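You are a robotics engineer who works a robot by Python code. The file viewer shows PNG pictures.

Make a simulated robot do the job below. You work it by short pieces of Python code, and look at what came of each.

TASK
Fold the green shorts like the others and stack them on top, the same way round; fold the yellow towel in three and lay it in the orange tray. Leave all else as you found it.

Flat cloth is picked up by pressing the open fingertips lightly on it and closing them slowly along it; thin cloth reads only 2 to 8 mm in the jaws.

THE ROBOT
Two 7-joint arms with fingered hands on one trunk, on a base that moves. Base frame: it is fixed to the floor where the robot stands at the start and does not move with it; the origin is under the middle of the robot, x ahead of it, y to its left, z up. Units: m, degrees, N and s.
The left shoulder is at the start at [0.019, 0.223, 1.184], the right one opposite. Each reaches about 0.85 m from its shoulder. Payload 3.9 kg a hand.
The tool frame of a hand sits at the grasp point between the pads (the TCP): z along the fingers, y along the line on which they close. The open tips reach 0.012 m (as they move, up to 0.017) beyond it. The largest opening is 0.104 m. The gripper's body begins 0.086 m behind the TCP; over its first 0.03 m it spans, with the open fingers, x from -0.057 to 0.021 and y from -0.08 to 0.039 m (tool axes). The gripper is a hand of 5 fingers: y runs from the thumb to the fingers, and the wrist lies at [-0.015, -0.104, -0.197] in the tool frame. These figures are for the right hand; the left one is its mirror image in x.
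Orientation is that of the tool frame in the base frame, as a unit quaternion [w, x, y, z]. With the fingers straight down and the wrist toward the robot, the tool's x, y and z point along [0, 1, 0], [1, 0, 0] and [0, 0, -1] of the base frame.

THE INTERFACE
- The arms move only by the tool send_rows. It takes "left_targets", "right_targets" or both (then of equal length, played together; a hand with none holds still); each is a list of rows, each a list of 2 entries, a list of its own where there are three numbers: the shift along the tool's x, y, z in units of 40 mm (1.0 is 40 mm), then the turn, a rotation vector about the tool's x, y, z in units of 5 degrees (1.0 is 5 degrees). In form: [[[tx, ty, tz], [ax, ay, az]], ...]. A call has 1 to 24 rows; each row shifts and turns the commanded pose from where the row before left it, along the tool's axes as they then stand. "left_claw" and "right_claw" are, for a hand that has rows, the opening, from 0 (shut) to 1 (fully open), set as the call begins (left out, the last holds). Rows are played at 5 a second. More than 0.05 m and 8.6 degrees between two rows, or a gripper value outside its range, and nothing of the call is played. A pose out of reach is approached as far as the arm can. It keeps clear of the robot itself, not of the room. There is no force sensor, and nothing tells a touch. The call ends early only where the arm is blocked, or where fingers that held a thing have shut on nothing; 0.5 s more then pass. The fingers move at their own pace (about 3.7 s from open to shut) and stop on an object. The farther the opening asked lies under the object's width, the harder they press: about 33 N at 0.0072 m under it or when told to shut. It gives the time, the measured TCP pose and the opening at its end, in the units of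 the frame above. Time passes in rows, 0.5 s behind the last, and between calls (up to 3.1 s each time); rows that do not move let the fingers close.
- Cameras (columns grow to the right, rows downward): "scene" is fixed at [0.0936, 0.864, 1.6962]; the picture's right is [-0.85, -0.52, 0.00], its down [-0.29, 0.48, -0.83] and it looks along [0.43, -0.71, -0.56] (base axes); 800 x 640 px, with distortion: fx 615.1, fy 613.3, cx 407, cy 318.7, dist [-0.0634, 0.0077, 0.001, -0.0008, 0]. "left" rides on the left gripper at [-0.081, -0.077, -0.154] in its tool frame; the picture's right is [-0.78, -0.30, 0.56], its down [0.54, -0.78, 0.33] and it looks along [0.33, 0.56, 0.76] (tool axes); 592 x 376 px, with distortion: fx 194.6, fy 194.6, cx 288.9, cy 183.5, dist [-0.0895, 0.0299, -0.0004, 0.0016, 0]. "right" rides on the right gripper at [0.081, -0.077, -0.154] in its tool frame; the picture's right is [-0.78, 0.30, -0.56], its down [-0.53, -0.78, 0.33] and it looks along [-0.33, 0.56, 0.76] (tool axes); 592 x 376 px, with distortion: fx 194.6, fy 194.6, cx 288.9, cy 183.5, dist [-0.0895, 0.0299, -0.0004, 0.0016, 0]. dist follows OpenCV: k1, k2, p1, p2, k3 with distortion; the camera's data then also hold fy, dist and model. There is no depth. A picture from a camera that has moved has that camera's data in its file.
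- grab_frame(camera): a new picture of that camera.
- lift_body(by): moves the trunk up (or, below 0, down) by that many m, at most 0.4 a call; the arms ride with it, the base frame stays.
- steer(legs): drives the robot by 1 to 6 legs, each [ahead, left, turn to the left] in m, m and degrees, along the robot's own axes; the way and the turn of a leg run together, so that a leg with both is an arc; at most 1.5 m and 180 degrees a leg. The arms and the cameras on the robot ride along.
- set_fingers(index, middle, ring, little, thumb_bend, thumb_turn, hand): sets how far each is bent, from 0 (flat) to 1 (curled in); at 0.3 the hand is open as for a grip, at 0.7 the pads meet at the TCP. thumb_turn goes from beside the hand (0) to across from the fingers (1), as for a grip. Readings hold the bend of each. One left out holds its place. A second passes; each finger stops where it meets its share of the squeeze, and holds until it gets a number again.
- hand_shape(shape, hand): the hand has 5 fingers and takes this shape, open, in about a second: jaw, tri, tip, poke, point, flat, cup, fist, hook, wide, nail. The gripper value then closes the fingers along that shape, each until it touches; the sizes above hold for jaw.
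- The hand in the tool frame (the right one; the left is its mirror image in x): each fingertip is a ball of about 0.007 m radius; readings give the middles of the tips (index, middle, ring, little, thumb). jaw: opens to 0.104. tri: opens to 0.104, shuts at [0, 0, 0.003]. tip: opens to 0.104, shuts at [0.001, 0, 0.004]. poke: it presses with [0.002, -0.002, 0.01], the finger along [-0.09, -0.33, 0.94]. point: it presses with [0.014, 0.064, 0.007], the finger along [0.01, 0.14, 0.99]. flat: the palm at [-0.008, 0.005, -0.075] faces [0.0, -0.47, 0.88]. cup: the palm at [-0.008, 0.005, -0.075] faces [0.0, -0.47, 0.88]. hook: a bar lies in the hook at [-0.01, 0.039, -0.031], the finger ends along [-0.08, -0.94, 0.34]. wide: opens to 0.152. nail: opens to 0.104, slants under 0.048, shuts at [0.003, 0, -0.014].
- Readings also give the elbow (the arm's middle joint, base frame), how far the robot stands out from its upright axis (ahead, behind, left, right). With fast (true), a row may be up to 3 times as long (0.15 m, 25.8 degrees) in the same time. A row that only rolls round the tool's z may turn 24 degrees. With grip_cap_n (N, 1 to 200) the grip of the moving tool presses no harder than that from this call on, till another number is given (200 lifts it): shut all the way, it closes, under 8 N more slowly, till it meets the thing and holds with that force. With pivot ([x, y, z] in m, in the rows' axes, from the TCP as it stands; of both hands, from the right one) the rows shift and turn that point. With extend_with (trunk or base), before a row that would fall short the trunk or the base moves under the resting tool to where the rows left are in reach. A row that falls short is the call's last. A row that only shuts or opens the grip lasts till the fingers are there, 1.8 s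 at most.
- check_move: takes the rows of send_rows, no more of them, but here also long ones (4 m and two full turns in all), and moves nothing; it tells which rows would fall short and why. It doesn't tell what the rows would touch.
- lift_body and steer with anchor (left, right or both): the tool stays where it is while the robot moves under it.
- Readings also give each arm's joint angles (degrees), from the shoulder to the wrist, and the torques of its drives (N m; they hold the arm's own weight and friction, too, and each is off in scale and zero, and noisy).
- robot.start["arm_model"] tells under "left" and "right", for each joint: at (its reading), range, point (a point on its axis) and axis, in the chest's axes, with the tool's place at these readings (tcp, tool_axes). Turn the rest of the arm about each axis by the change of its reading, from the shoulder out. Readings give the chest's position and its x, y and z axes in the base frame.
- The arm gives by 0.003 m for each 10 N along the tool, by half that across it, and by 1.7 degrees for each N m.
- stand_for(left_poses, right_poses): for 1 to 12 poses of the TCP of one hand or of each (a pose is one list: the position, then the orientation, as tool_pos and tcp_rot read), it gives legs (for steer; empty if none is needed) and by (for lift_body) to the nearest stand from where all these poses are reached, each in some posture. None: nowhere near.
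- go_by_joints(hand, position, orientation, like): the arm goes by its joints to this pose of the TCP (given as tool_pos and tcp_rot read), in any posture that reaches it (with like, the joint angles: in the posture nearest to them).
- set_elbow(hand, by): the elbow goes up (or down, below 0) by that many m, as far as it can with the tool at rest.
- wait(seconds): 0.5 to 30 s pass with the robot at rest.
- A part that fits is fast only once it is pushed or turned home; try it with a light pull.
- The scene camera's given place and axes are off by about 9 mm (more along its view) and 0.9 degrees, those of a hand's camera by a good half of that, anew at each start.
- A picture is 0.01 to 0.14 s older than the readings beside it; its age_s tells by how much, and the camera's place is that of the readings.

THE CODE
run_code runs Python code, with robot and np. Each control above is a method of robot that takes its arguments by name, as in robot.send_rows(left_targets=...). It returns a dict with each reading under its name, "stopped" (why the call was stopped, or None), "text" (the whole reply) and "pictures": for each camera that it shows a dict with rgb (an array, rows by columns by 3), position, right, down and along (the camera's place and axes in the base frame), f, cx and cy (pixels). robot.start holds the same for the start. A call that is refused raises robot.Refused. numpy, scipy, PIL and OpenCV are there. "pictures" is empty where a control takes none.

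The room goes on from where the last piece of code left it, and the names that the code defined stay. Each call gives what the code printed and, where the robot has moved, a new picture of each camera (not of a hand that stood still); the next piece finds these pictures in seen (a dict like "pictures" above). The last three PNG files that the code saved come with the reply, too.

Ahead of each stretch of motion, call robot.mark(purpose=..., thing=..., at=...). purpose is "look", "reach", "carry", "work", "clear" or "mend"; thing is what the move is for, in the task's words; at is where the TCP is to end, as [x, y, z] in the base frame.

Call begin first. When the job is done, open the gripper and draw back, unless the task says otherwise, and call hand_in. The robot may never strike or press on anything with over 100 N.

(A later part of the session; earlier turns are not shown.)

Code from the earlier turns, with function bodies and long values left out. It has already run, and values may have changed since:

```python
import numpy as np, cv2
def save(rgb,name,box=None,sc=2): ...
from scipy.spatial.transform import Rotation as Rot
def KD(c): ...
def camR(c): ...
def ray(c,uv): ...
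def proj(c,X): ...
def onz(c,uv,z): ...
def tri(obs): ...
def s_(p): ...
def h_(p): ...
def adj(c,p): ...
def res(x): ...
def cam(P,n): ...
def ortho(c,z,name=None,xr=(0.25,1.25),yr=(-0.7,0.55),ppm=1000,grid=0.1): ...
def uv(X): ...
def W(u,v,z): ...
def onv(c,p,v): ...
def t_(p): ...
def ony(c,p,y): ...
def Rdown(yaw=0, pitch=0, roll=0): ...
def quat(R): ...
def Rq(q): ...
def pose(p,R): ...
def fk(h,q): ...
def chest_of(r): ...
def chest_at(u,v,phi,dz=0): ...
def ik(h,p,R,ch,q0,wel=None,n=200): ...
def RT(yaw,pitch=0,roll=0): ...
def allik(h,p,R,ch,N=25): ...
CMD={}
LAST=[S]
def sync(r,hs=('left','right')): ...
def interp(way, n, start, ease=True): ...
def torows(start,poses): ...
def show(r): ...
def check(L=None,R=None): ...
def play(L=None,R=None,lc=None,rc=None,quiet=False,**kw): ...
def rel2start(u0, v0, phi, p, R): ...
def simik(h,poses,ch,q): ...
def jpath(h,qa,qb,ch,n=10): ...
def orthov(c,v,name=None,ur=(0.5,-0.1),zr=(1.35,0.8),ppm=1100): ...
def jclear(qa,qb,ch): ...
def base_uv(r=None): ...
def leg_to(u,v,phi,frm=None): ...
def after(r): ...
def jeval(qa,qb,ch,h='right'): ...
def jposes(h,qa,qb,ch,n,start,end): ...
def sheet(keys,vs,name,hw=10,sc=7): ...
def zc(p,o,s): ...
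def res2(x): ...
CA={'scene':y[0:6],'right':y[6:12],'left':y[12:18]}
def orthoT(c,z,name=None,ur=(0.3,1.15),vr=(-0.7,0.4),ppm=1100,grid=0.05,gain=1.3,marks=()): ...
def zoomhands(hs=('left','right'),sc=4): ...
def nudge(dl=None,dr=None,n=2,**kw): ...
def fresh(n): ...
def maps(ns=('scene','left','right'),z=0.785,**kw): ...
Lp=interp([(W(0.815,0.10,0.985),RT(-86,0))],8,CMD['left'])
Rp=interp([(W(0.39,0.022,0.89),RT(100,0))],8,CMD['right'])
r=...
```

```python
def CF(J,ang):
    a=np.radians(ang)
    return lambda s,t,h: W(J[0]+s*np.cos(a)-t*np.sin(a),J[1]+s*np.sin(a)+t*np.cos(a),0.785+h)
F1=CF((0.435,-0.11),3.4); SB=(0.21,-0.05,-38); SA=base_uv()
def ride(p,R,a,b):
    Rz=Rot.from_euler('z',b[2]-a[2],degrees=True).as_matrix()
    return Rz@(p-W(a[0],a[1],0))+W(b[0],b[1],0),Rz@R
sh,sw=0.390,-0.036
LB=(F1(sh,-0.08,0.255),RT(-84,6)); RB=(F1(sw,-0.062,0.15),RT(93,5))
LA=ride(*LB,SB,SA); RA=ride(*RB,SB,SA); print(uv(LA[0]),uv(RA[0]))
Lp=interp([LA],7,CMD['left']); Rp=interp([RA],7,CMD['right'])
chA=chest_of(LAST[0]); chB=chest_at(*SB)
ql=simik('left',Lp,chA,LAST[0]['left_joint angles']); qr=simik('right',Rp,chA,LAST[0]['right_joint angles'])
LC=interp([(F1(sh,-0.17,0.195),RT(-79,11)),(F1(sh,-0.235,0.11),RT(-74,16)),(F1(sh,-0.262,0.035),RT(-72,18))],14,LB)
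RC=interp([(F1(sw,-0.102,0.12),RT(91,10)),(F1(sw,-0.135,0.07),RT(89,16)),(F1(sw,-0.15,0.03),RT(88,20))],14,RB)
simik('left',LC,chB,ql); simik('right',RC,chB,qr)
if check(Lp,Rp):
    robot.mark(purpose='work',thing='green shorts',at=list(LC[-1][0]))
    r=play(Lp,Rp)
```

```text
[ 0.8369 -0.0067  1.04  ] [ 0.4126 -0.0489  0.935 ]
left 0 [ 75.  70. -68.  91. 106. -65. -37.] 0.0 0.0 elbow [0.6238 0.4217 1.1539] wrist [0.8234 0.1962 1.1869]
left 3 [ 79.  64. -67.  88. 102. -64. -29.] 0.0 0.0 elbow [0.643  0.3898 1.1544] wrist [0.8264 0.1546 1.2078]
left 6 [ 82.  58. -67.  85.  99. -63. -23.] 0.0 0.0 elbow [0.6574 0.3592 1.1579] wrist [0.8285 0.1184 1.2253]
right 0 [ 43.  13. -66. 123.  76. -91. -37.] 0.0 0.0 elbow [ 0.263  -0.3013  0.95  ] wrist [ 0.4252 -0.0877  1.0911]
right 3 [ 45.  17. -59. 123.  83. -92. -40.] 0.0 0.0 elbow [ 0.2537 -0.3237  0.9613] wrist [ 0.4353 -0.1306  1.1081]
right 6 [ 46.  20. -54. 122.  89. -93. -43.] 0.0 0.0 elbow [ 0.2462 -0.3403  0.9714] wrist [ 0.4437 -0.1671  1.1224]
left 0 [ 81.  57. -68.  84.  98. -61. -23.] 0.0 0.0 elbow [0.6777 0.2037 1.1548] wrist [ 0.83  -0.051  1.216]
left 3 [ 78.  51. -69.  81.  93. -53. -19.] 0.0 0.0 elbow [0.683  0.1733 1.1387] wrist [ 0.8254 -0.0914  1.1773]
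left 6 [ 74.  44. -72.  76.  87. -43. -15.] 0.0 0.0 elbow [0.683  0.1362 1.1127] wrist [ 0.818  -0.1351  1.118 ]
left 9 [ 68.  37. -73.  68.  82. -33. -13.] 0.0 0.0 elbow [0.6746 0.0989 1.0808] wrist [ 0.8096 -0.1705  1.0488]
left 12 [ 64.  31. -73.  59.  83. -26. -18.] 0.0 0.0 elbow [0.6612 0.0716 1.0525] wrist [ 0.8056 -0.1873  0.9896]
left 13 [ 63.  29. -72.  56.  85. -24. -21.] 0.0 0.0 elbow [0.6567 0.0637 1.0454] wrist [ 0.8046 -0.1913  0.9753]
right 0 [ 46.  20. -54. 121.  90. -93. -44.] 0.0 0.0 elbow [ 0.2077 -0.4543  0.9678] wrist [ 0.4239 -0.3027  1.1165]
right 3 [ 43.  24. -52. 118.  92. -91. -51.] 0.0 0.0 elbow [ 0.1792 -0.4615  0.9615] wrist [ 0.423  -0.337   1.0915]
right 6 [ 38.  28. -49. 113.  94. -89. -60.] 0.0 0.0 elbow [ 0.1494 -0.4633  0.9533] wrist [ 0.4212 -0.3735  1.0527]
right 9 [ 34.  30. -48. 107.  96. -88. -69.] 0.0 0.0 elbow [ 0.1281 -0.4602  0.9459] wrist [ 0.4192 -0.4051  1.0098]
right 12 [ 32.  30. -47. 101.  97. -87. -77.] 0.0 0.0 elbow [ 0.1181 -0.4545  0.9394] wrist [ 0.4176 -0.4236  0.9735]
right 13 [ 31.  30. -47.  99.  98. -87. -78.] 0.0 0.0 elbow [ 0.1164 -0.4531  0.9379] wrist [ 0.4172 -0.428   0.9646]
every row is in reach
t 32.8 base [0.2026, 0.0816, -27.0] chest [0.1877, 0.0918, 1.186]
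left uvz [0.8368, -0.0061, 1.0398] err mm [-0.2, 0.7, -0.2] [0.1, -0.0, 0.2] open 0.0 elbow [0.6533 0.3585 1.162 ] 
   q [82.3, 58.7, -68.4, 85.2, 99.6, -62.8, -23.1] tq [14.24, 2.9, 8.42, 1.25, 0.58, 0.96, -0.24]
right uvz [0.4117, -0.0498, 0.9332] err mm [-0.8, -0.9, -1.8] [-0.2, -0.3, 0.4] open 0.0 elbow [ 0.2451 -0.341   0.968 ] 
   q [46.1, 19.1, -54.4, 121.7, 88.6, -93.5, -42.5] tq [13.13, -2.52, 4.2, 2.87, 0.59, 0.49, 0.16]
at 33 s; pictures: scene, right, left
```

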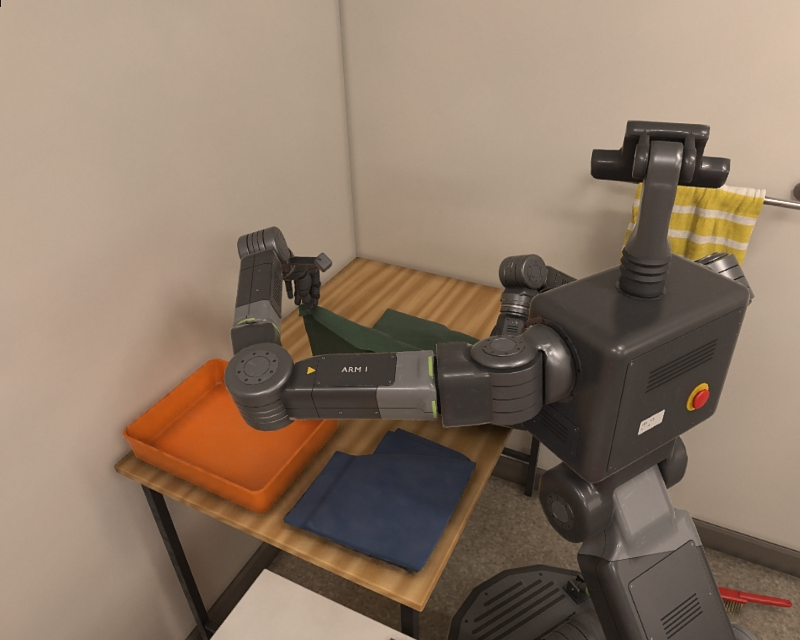

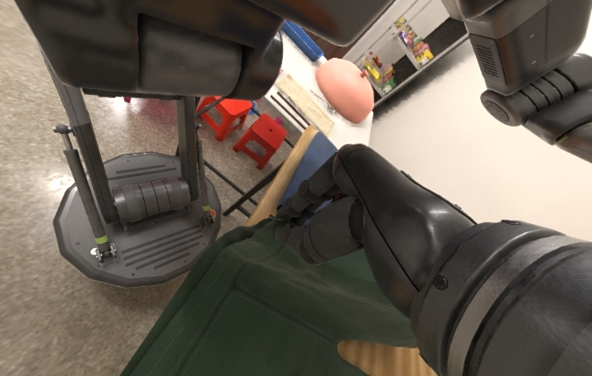

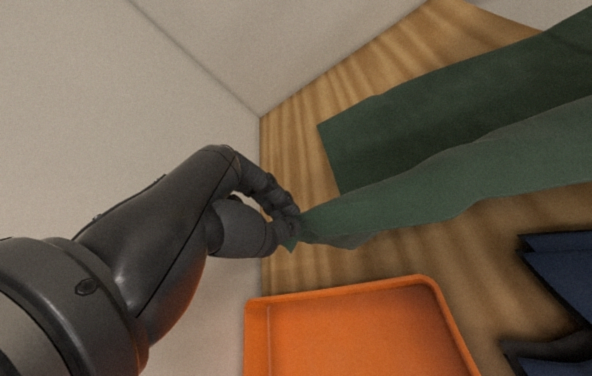

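```python
SB=(0.21,-0.003,-38)
r=after(robot.steer(legs=[leg_to(*SB)]))
LC=interp([(F1(sh,-0.10,0.245),RT(-82,8)),(F1(sh,-0.17,0.195),RT(-78,13)),(F1(sh,-0.228,0.115),RT(-73,19))],11,CMD['left'])
RC=interp([(F1(sw,-0.062,0.148),RT(93,5)),(F1(sw,-0.102,0.12),RT(91,9)),(F1(sw,-0.132,0.075),RT(89,13))],11,CMD['right'])
chB=chest_of(LAST[0])
simik('left',LC,chB,LAST[0]['left_joint angles']); simik('right',RC,chB,LAST[0]['right_joint angles'])
if check(LC,RC): r=play(LC,RC)
maps()
```

```text
t 36.1 base [0.2093, 0.0161, -31.8] chest [0.1953, 0.0306, 1.186]
left uvz [0.829, -0.1185, 1.0392] err mm [0.0, 0.0, 0.0] [0.0, 0.0, 0.0] open 0.0 elbow [0.6757 0.2604 1.162 ] 
   q [82.2, 58.9, -68.5, 85.4, 99.6, -62.7, -23.1] tq [13.86, 2.51, 8.19, 1.39, 0.6, 0.93, -0.31]
right uvz [0.4021, -0.1283, 0.9328] err mm [0.0, 0.0, 0.0] [0.0, 0.0, 0.0] open 0.0 elbow [ 0.2129 -0.4048  0.968 ] 
   q [46.0, 19.2, -54.4, 121.8, 88.5, -93.3, -42.2] tq [12.8, -2.68, 4.24, 3.33, 0.55, 0.41, 0.13]
base uv [  0.21   -0.007 -38.1  ] out [0.61, 0.37, 0.57, 0.38]
left 0 [ 82.  57. -69.  84.  98. -62. -22.] 0.0 0.0 elbow [0.6825 0.2497 1.1586] wrist [ 0.8296 -0.0077  1.2215]
left 3 [ 82.  48. -71.  79.  93. -56. -17.] 0.0 0.0 elbow [0.6911 0.2017 1.1493] wrist [ 0.8254 -0.0653  1.1993]
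left 6 [ 77.  40. -73.  73.  86. -43. -12.] 0.0 0.0 elbow [0.6891 0.158  1.121 ] wrist [ 0.8168 -0.1164  1.1354]
left 9 [ 71.  33. -74.  66.  80. -32. -10.] 0.0 0.0 elbow [0.6795 0.1271 1.0899] wrist [ 0.8069 -0.147   1.0681]
left 10 [ 70.  32. -74.  64.  79. -30.  -9.] 0.0 0.0 elbow [0.676  0.1185 1.0825] wrist [ 0.8046 -0.1542  1.0525]
right 0 [ 46.  21. -53. 121.  90. -94. -44.] 0.0 0.0 elbow [ 0.2082 -0.4083  0.9704] wrist [ 0.4235 -0.2571  1.1208]
right 3 [ 46.  25. -50. 119.  94. -95. -50.] 0.0 0.0 elbow [ 0.1866 -0.4242  0.9767] wrist [ 0.424  -0.2988  1.1174]
right 6 [ 41.  30. -46. 113.  96. -94. -61.] 0.0 0.0 elbow [ 0.1506 -0.4303  0.9707] wrist [ 0.4223 -0.3511  1.0792]
right 9 [ 37.  33. -45. 107.  97. -92. -69.] 0.0 0.0 elbow [ 0.1297 -0.4277  0.9634] wrist [ 0.4199 -0.3831  1.0382]
right 10 [ 36.  33. -45. 105.  97. -92. -71.] 0.0 0.0 elbow [ 0.1261 -0.4269  0.9619] wrist [ 0.4194 -0.3903  1.0287]
every row is in reach
t 40.8 base [0.2093, 0.0163, -31.8] chest [0.195, 0.0292, 1.1865]
left uvz [0.8372, -0.3154, 0.8996] err mm [-0.5, -1.0, -0.4] [0.2, -0.2, 0.0] open 0.0 elbow [0.672 0.118 1.082] 
   q [69.4, 31.9, -73.0, 64.2, 78.6, -30.3, -9.5] tq [18.49, 2.47, 7.34, 2.41, 0.28, 1.1, -0.25]
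right uvz [0.4069, -0.2446, 0.8597] err mm [0.1, -0.7, -0.3] [-0.4, 0.1, 0.1] open 0.0 elbow [ 0.1256 -0.4294  0.962 ] 
   q [36.9, 32.7, -45.6, 105.4, 96.7, -91.5, -70.8] tq [13.3, 1.03, 4.37, 4.25, 0.89, 0.11, 0.1]
at 41 s; pictures: scene, right, left, m_scene.png, m_left.png, m_right.png
```

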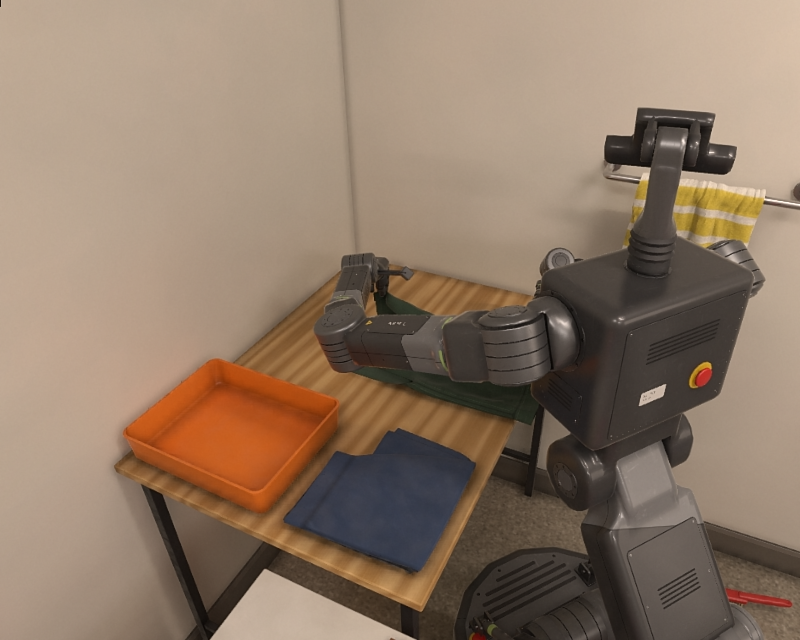

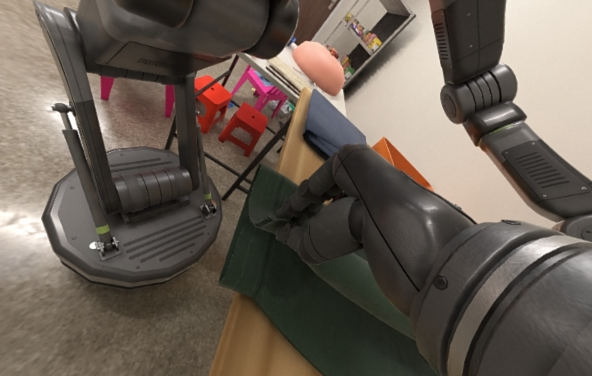

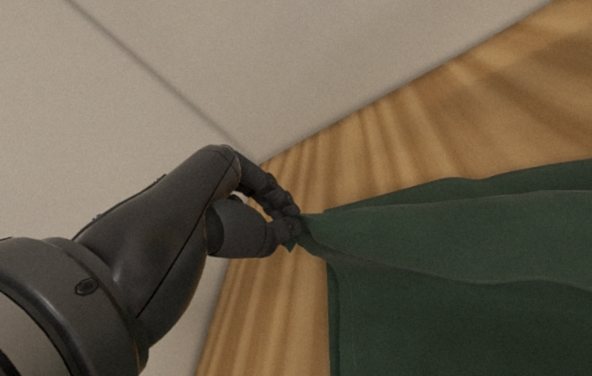

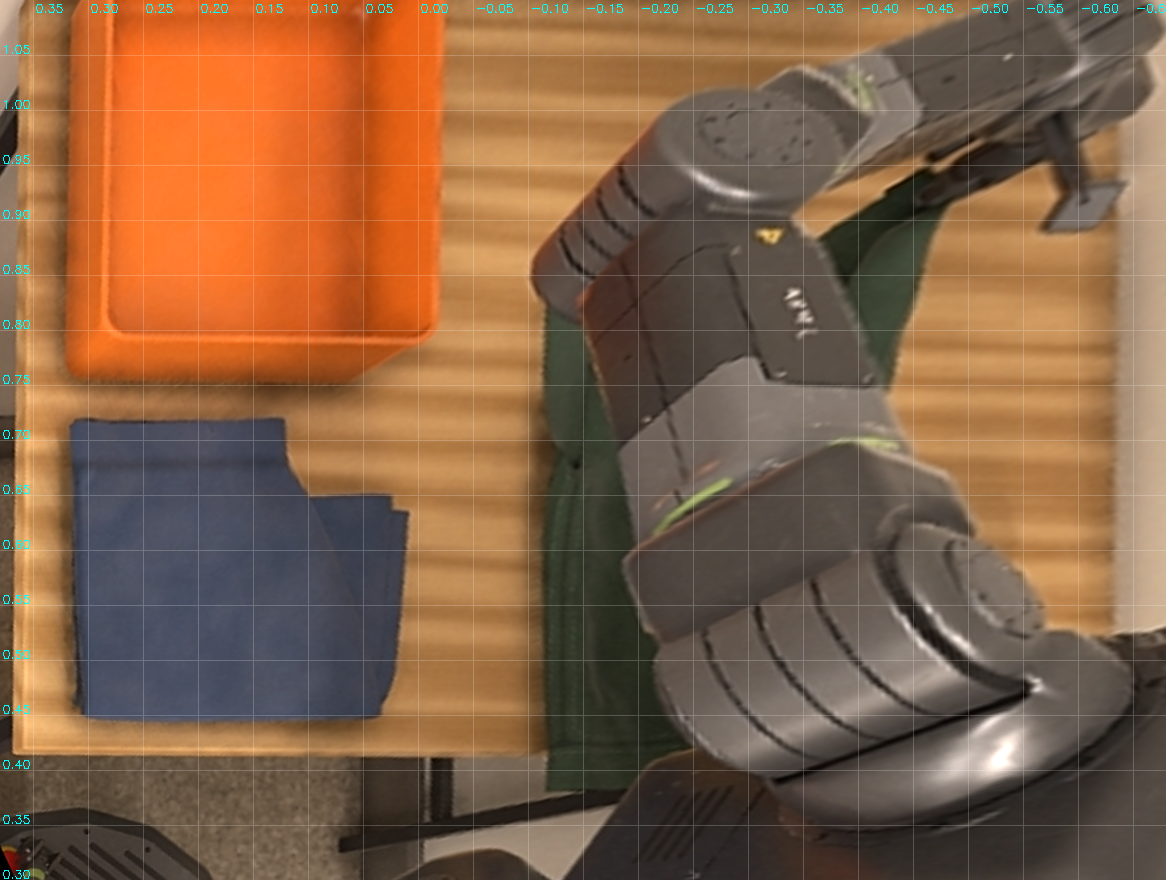

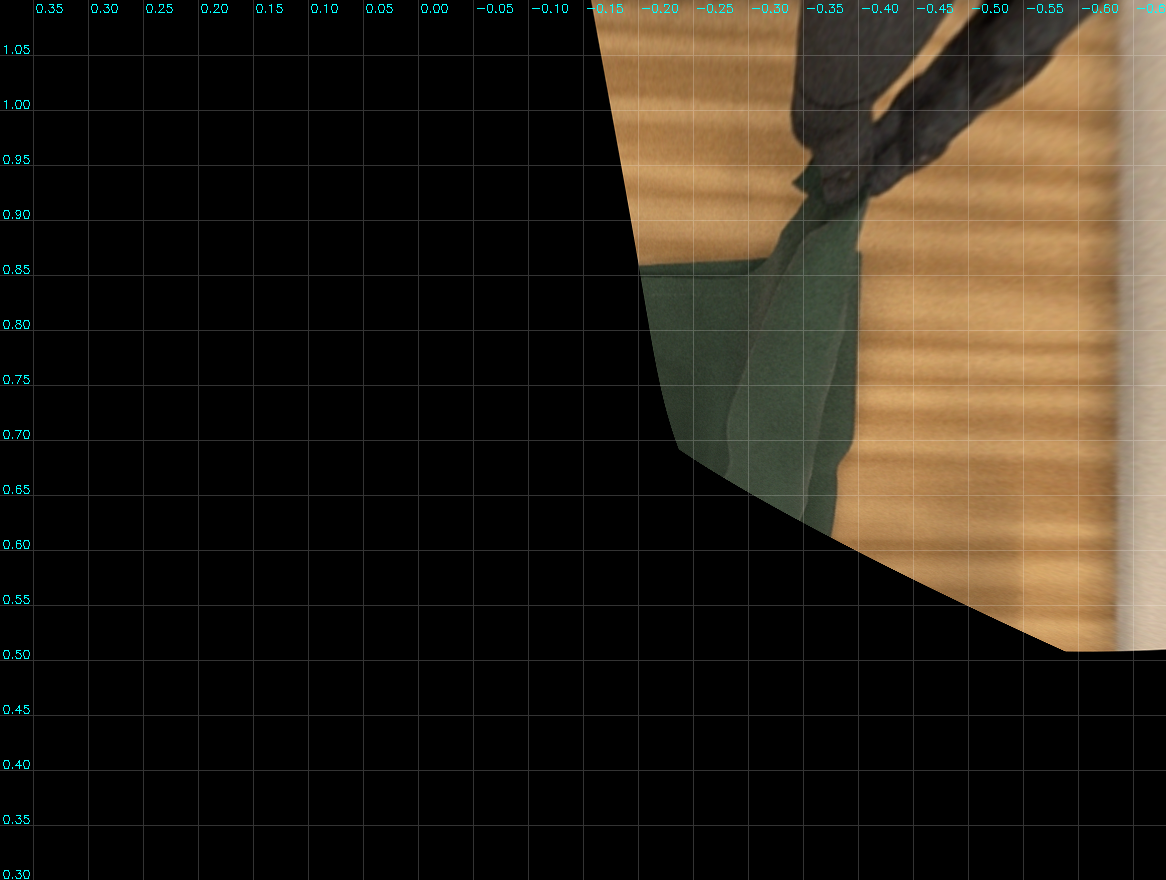

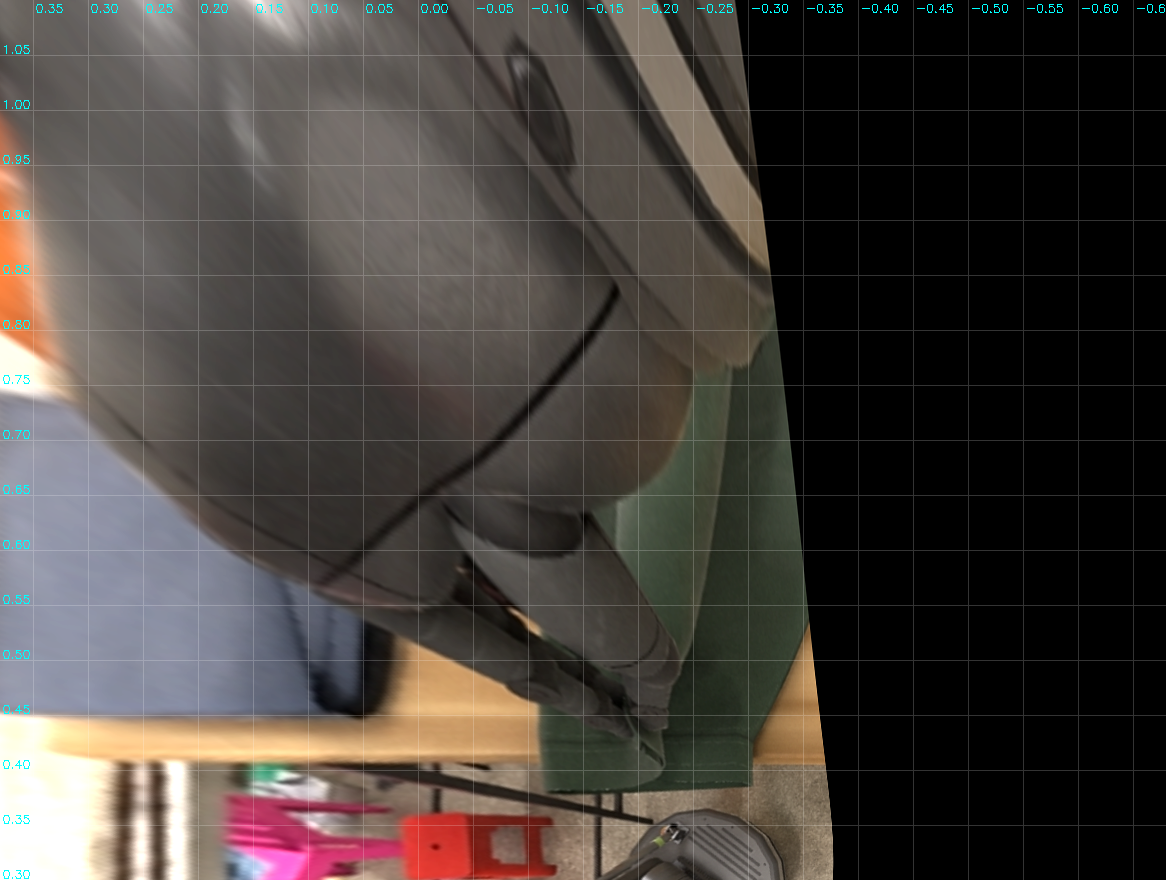

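```python
c=fresh('left');save(np.clip(c['rgb']*2.0,0,255),'l0.png',(240,130,592,376),3.6)
c=fresh('right');save(np.clip(c['rgb']*1.9,0,255),'r0.png',(190,130,450,376),4.5)
c=fresh('scene');save(np.clip(c['rgb']*1.6,0,255),'s0.png',(320,240,580,450),5)
```

```text
at 41 s; pictures: l0.png, r0.png, s0.png
```

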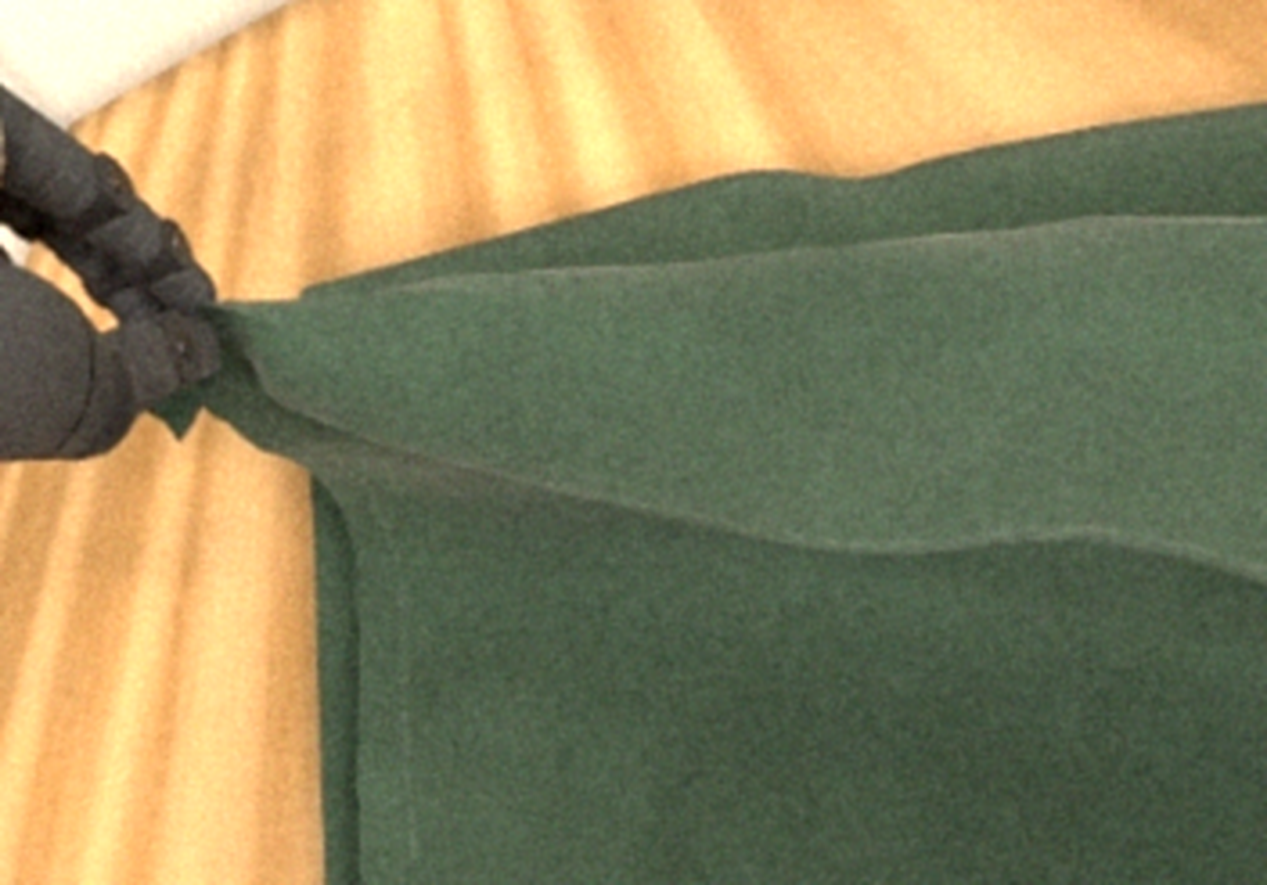

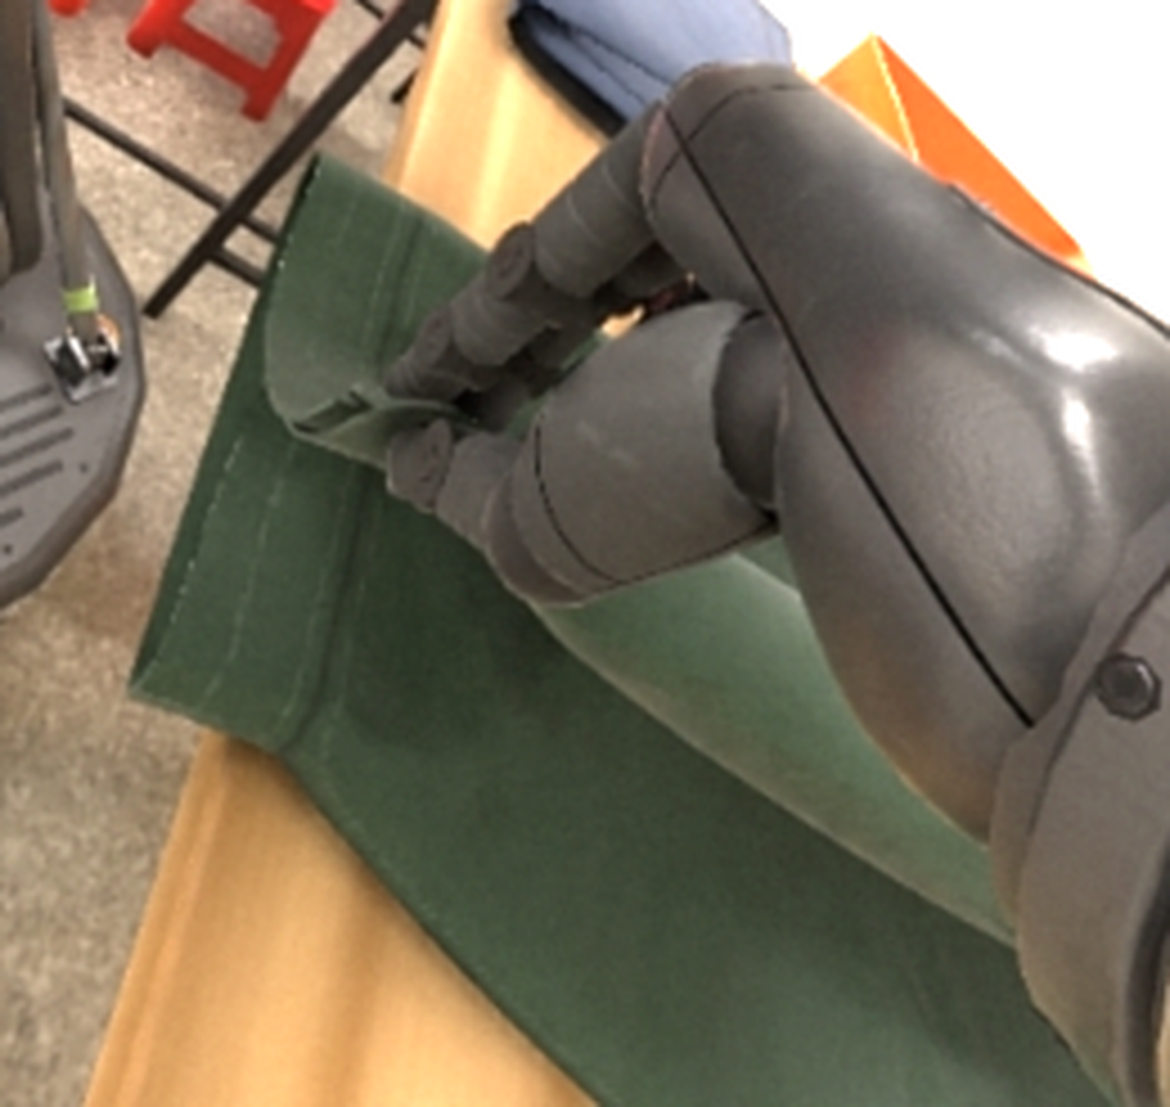

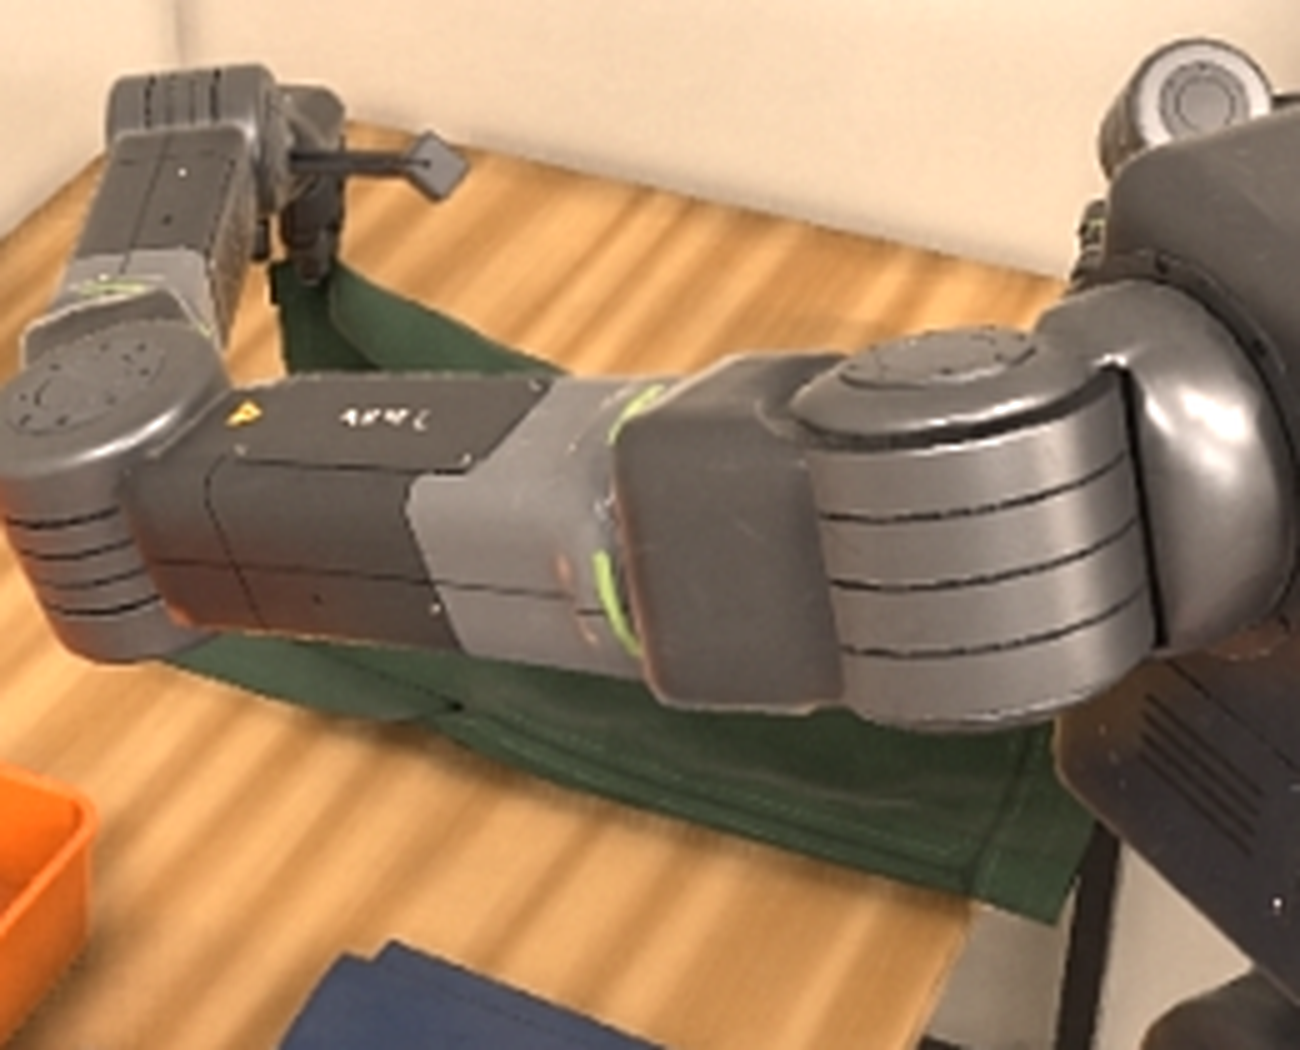

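```python
LC=interp([(W(0.84,-0.35,0.86),RT(-70,22)),(W(0.841,-0.372,0.818),RT(-68,24))],8,CMD['left'])
RC=interp([(W(0.409,-0.265,0.835),RT(89,16)),(W(0.410,-0.275,0.812),RT(89,18))],8,CMD['right'])
chB=chest_of(LAST[0])
simik('left',LC[-1:],chB,LAST[0]['left_joint angles']); simik('right',RC[-1:],chB,LAST[0]['right_joint angles'])
if check(LC,RC): r=play(LC,RC)
c=fresh('left');save(np.clip(c['rgb']*2.0,0,255),'l0.png',(240,130,592,376),3.6)
c=fresh('right');save(np.clip(c['rgb']*1.9,0,255),'r0.png',(190,130,450,376),4.5)
maps(('scene',))
```

```text
left 0 [ 63.  16. -70.  42.  83. -16. -22.] 0.0 0.0 elbow [0.6348 0.0446 1.036 ] wrist [ 0.7891 -0.2035  0.9557]
right 0 [ 34.  32. -44.  92. 100. -92. -85.] 0.0 0.0 elbow [ 0.1198 -0.4209  0.9539] wrist [ 0.4222 -0.4356  0.9673]
every row is in reach
t 43.0 base [0.2093, 0.0163, -31.8] chest [0.1948, 0.0285, 1.1859]
left uvz [0.8405, -0.3729, 0.8173] err mm [-0.4, -0.9, -0.7] [0.2, 0.0, 0.1] open 0.0 elbow [0.6347 0.0446 1.038 ] 
   q [63.3, 16.6, -71.6, 41.9, 84.1, -16.1, -21.7] tq [19.52, 1.27, 5.3, 2.76, 0.28, 1.38, -0.24]
right uvz [0.4097, -0.2754, 0.8122] err mm [-0.3, -0.5, 0.2] [0.3, 0.2, -0.0] open 0.0 elbow [ 0.1184 -0.4215  0.953 ] 
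   q [34.2, 32.4, -44.4, 92.5, 99.8, -92.3, -84.7] tq [12.91, 2.25, 4.12, 4.66, 0.91, -0.23, 0.15]
at 43 s; pictures: scene, right, left, l0.png, r0.png, m_scene.png
```

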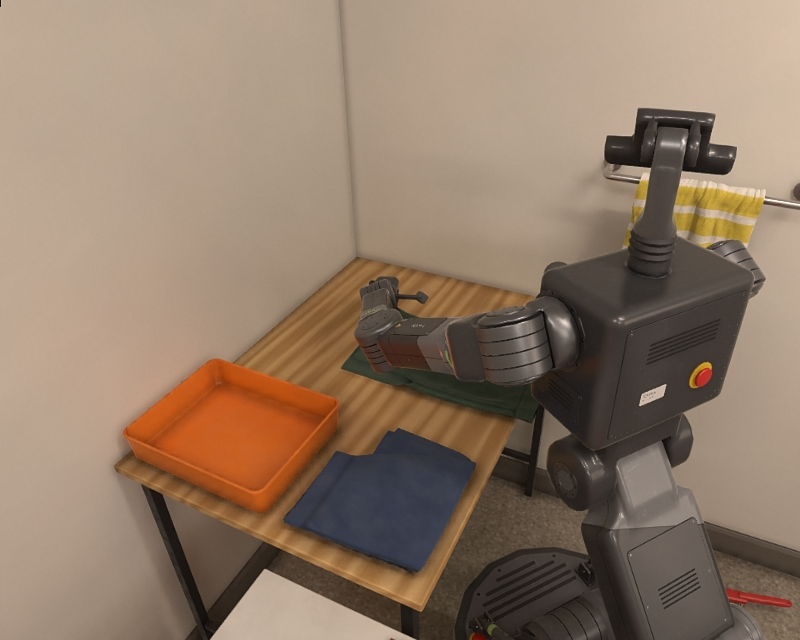

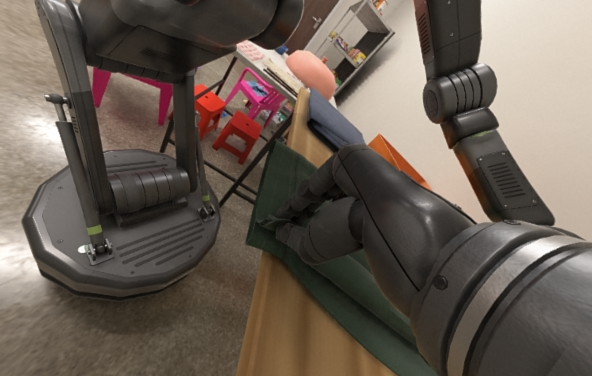

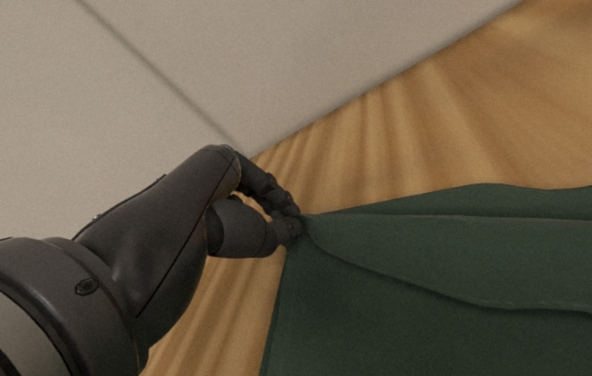

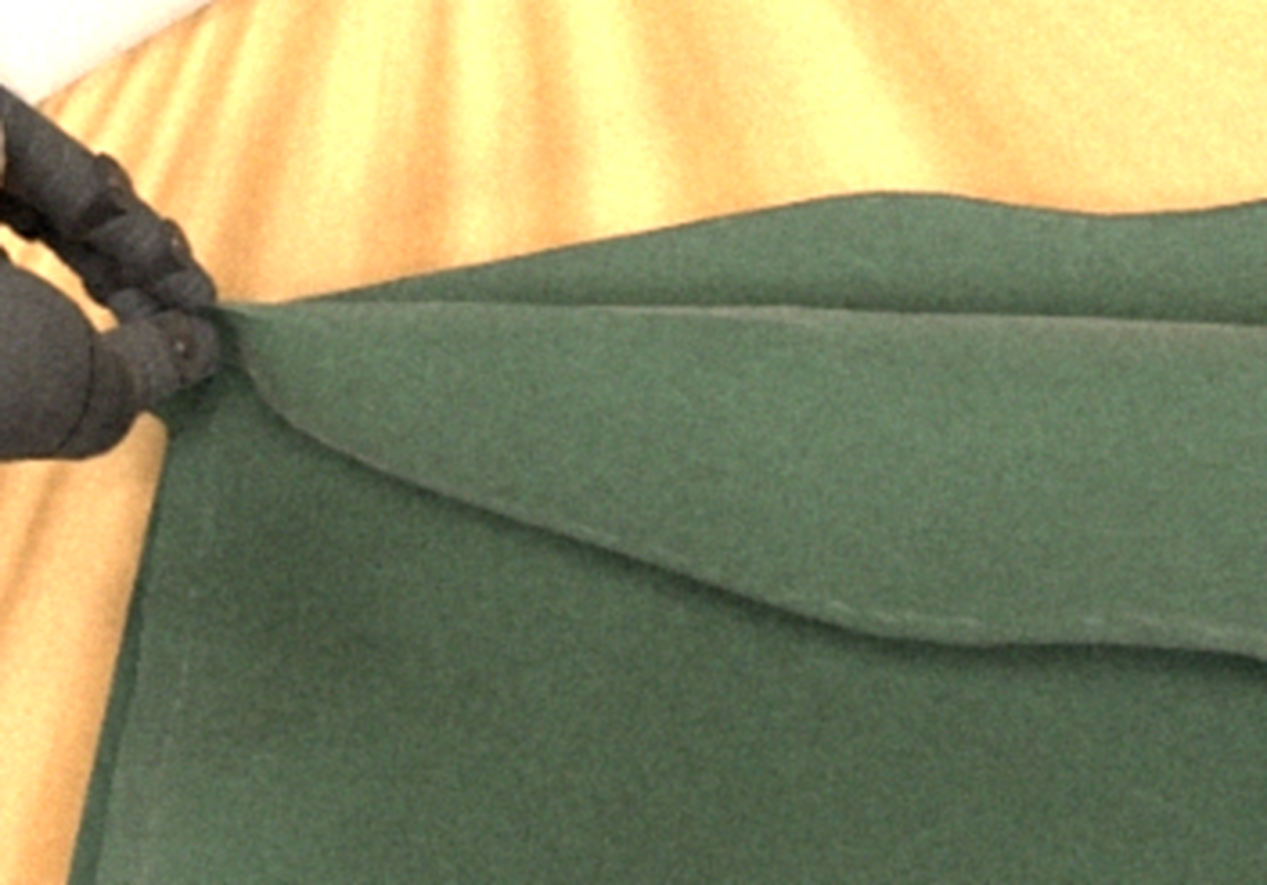

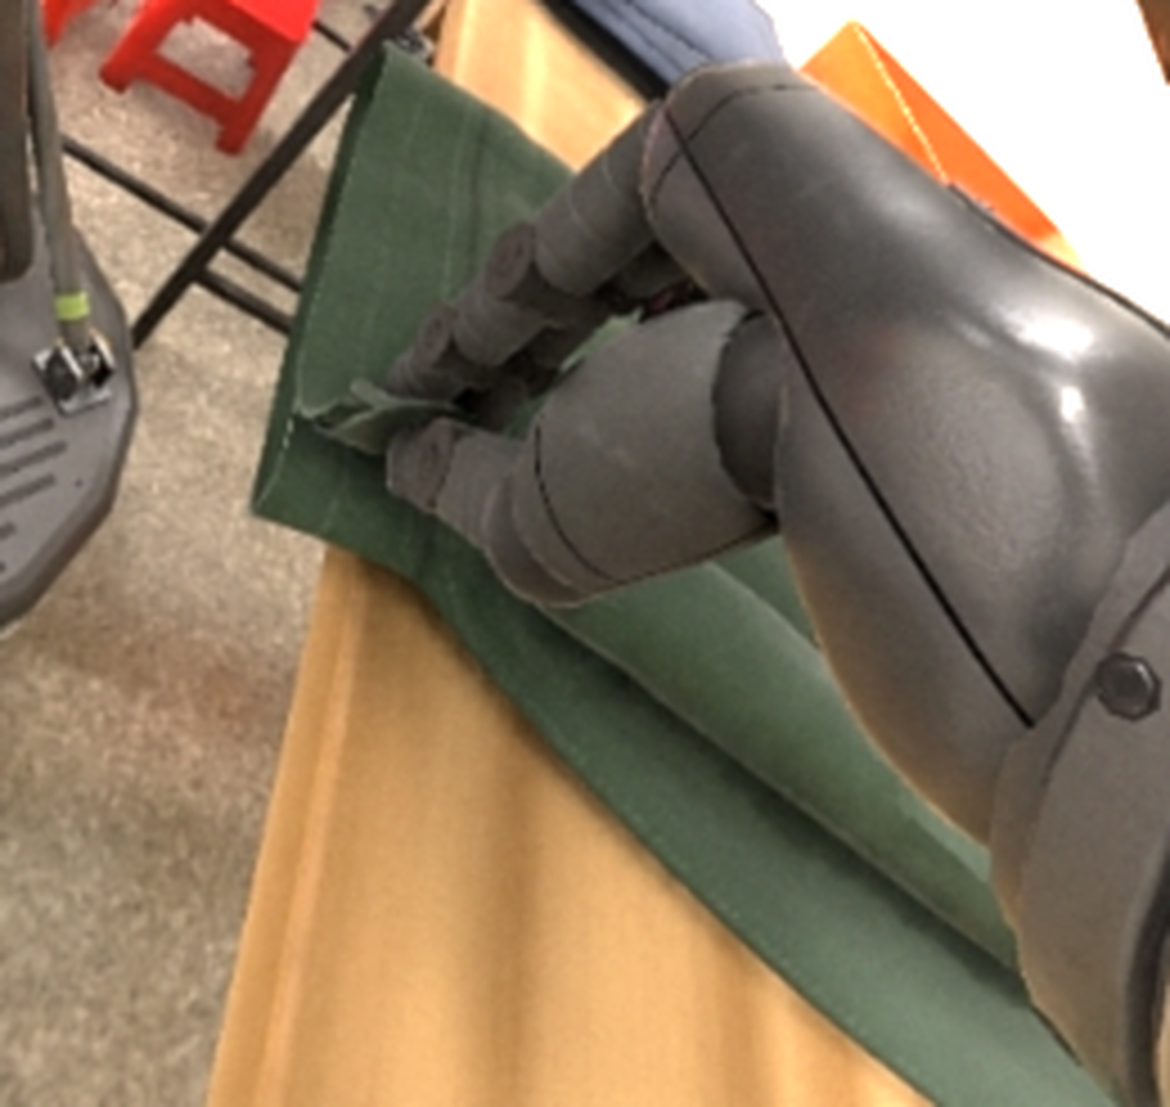

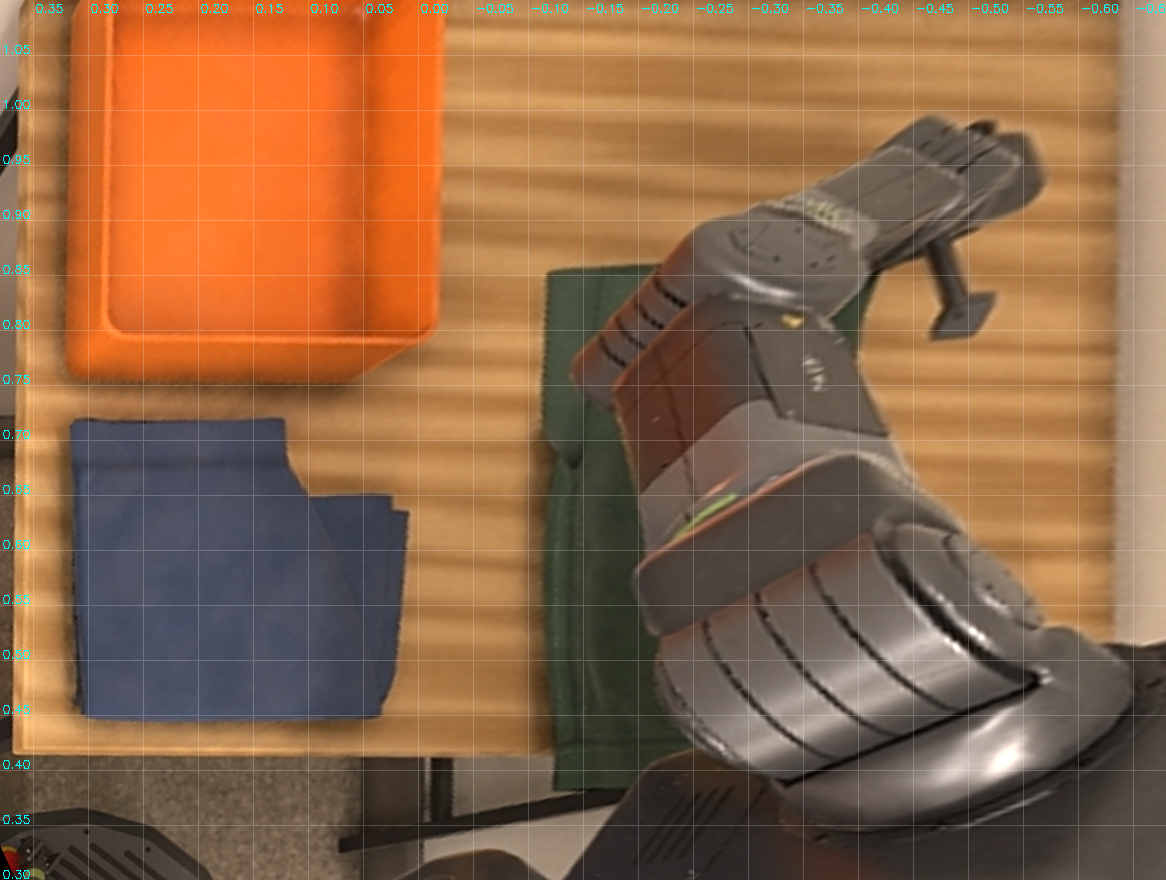

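```python
orthoT(fresh('left'),0.787,'a.png',(0.6,0.95),(-0.5,-0.15),2600,gain=2.0)
orthoT(fresh('right'),0.787,'b.png',(0.33,0.68),(-0.42,-0.05),2600,gain=1.9)
orthoT(fresh('scene'),0.79,'c.png',(0.33,0.92),(-0.3,-0.05),2000,gain=2.0);
```

```text
at 43 s; pictures: a.png, b.png, c.png
```

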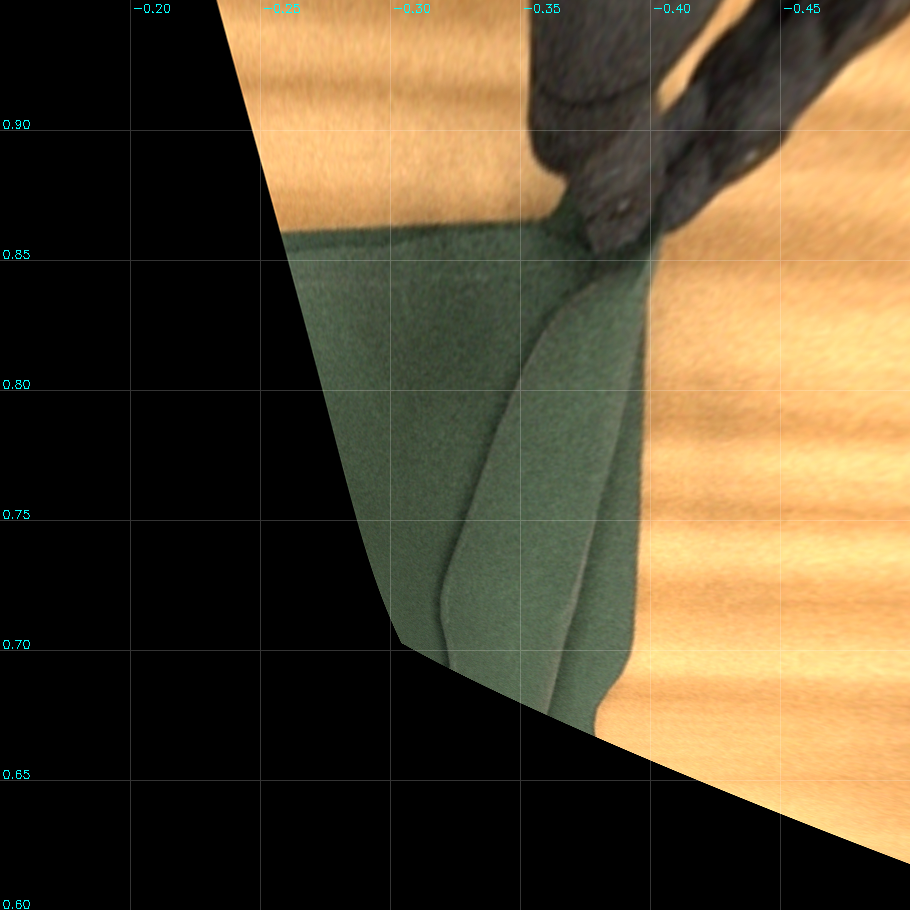

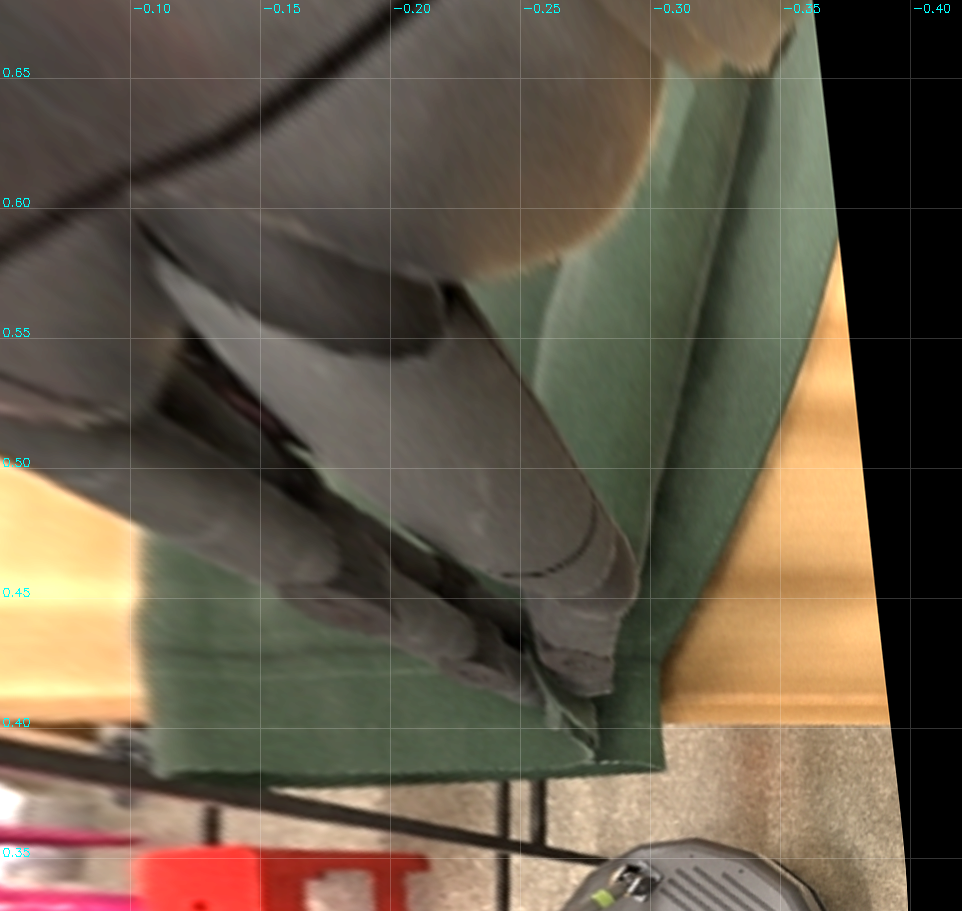

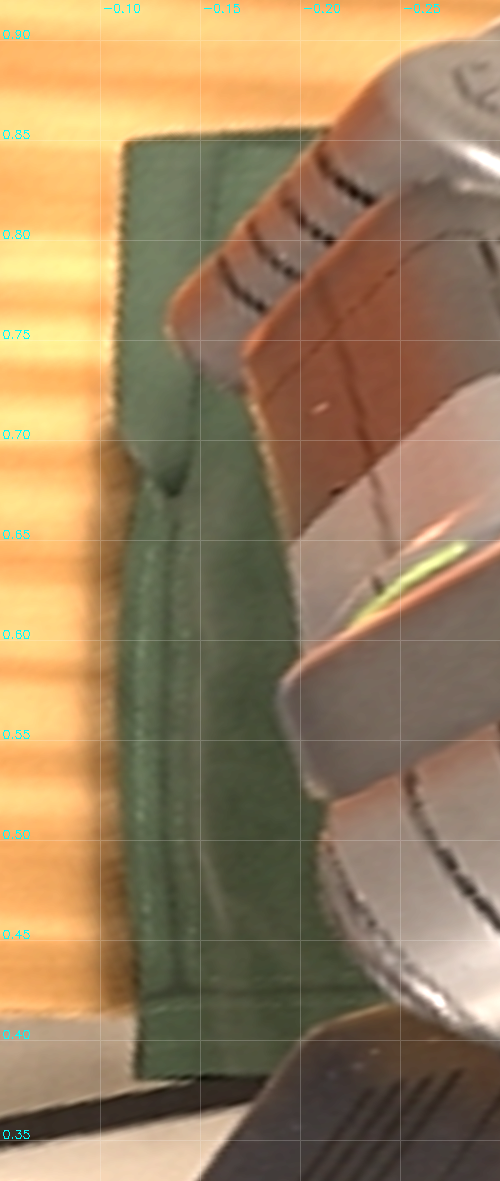

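```python
robot.mark(purpose='mend',thing='green shorts',at=list(F1(sh,-0.25,0.033)))
LC=interp([(F1(sh,-0.21,0.125),RT(-74,17)),(F1(sh,-0.11,0.215),RT(-80,9)),(F1(sh,0.0,0.245),RT(-84,3))],14,CMD['left'])
RC=interp([(F1(sw,-0.135,0.075),RT(90,13)),(F1(sw,-0.075,0.128),RT(92,7)),(F1(sw,-0.005,0.15),RT(94,3))],14,CMD['right'])
if check(LC,RC): r=play(LC,RC)
c=fresh('left');save(np.clip(c['rgb']*1.7,0,255),'l0.png',(240,60,592,376),3.4)
maps(('scene',))
```

```text
every row is in reach
t 46.9 base [0.2093, 0.0163, -31.8] chest [0.1954, 0.031, 1.1856]
left uvz [0.8244, -0.0871, 1.0301] err mm [0.1, -0.2, 0.1] [0.2, -0.4, -0.0] open 0.0 elbow [0.6688 0.2803 1.162 ] 
   q [81.4, 62.6, -68.5, 88.4, 99.5, -64.9, -23.6] tq [13.3, 2.14, 7.98, 0.93, 0.46, 0.84, -0.18]
right uvz [0.3995, -0.1171, 0.9351] err mm [0.1, -0.0, 0.1] [0.3, -0.1, -0.1] open 0.0 elbow [ 0.2225 -0.3998  0.969 ] 
   q [46.9, 17.4, -55.9, 122.8, 87.3, -93.9, -39.8] tq [11.87, -2.16, 4.31, 3.28, 0.64, 0.49, 0.0]
at 48 s; pictures: scene, right, left, l0.png, m_scene.png
```

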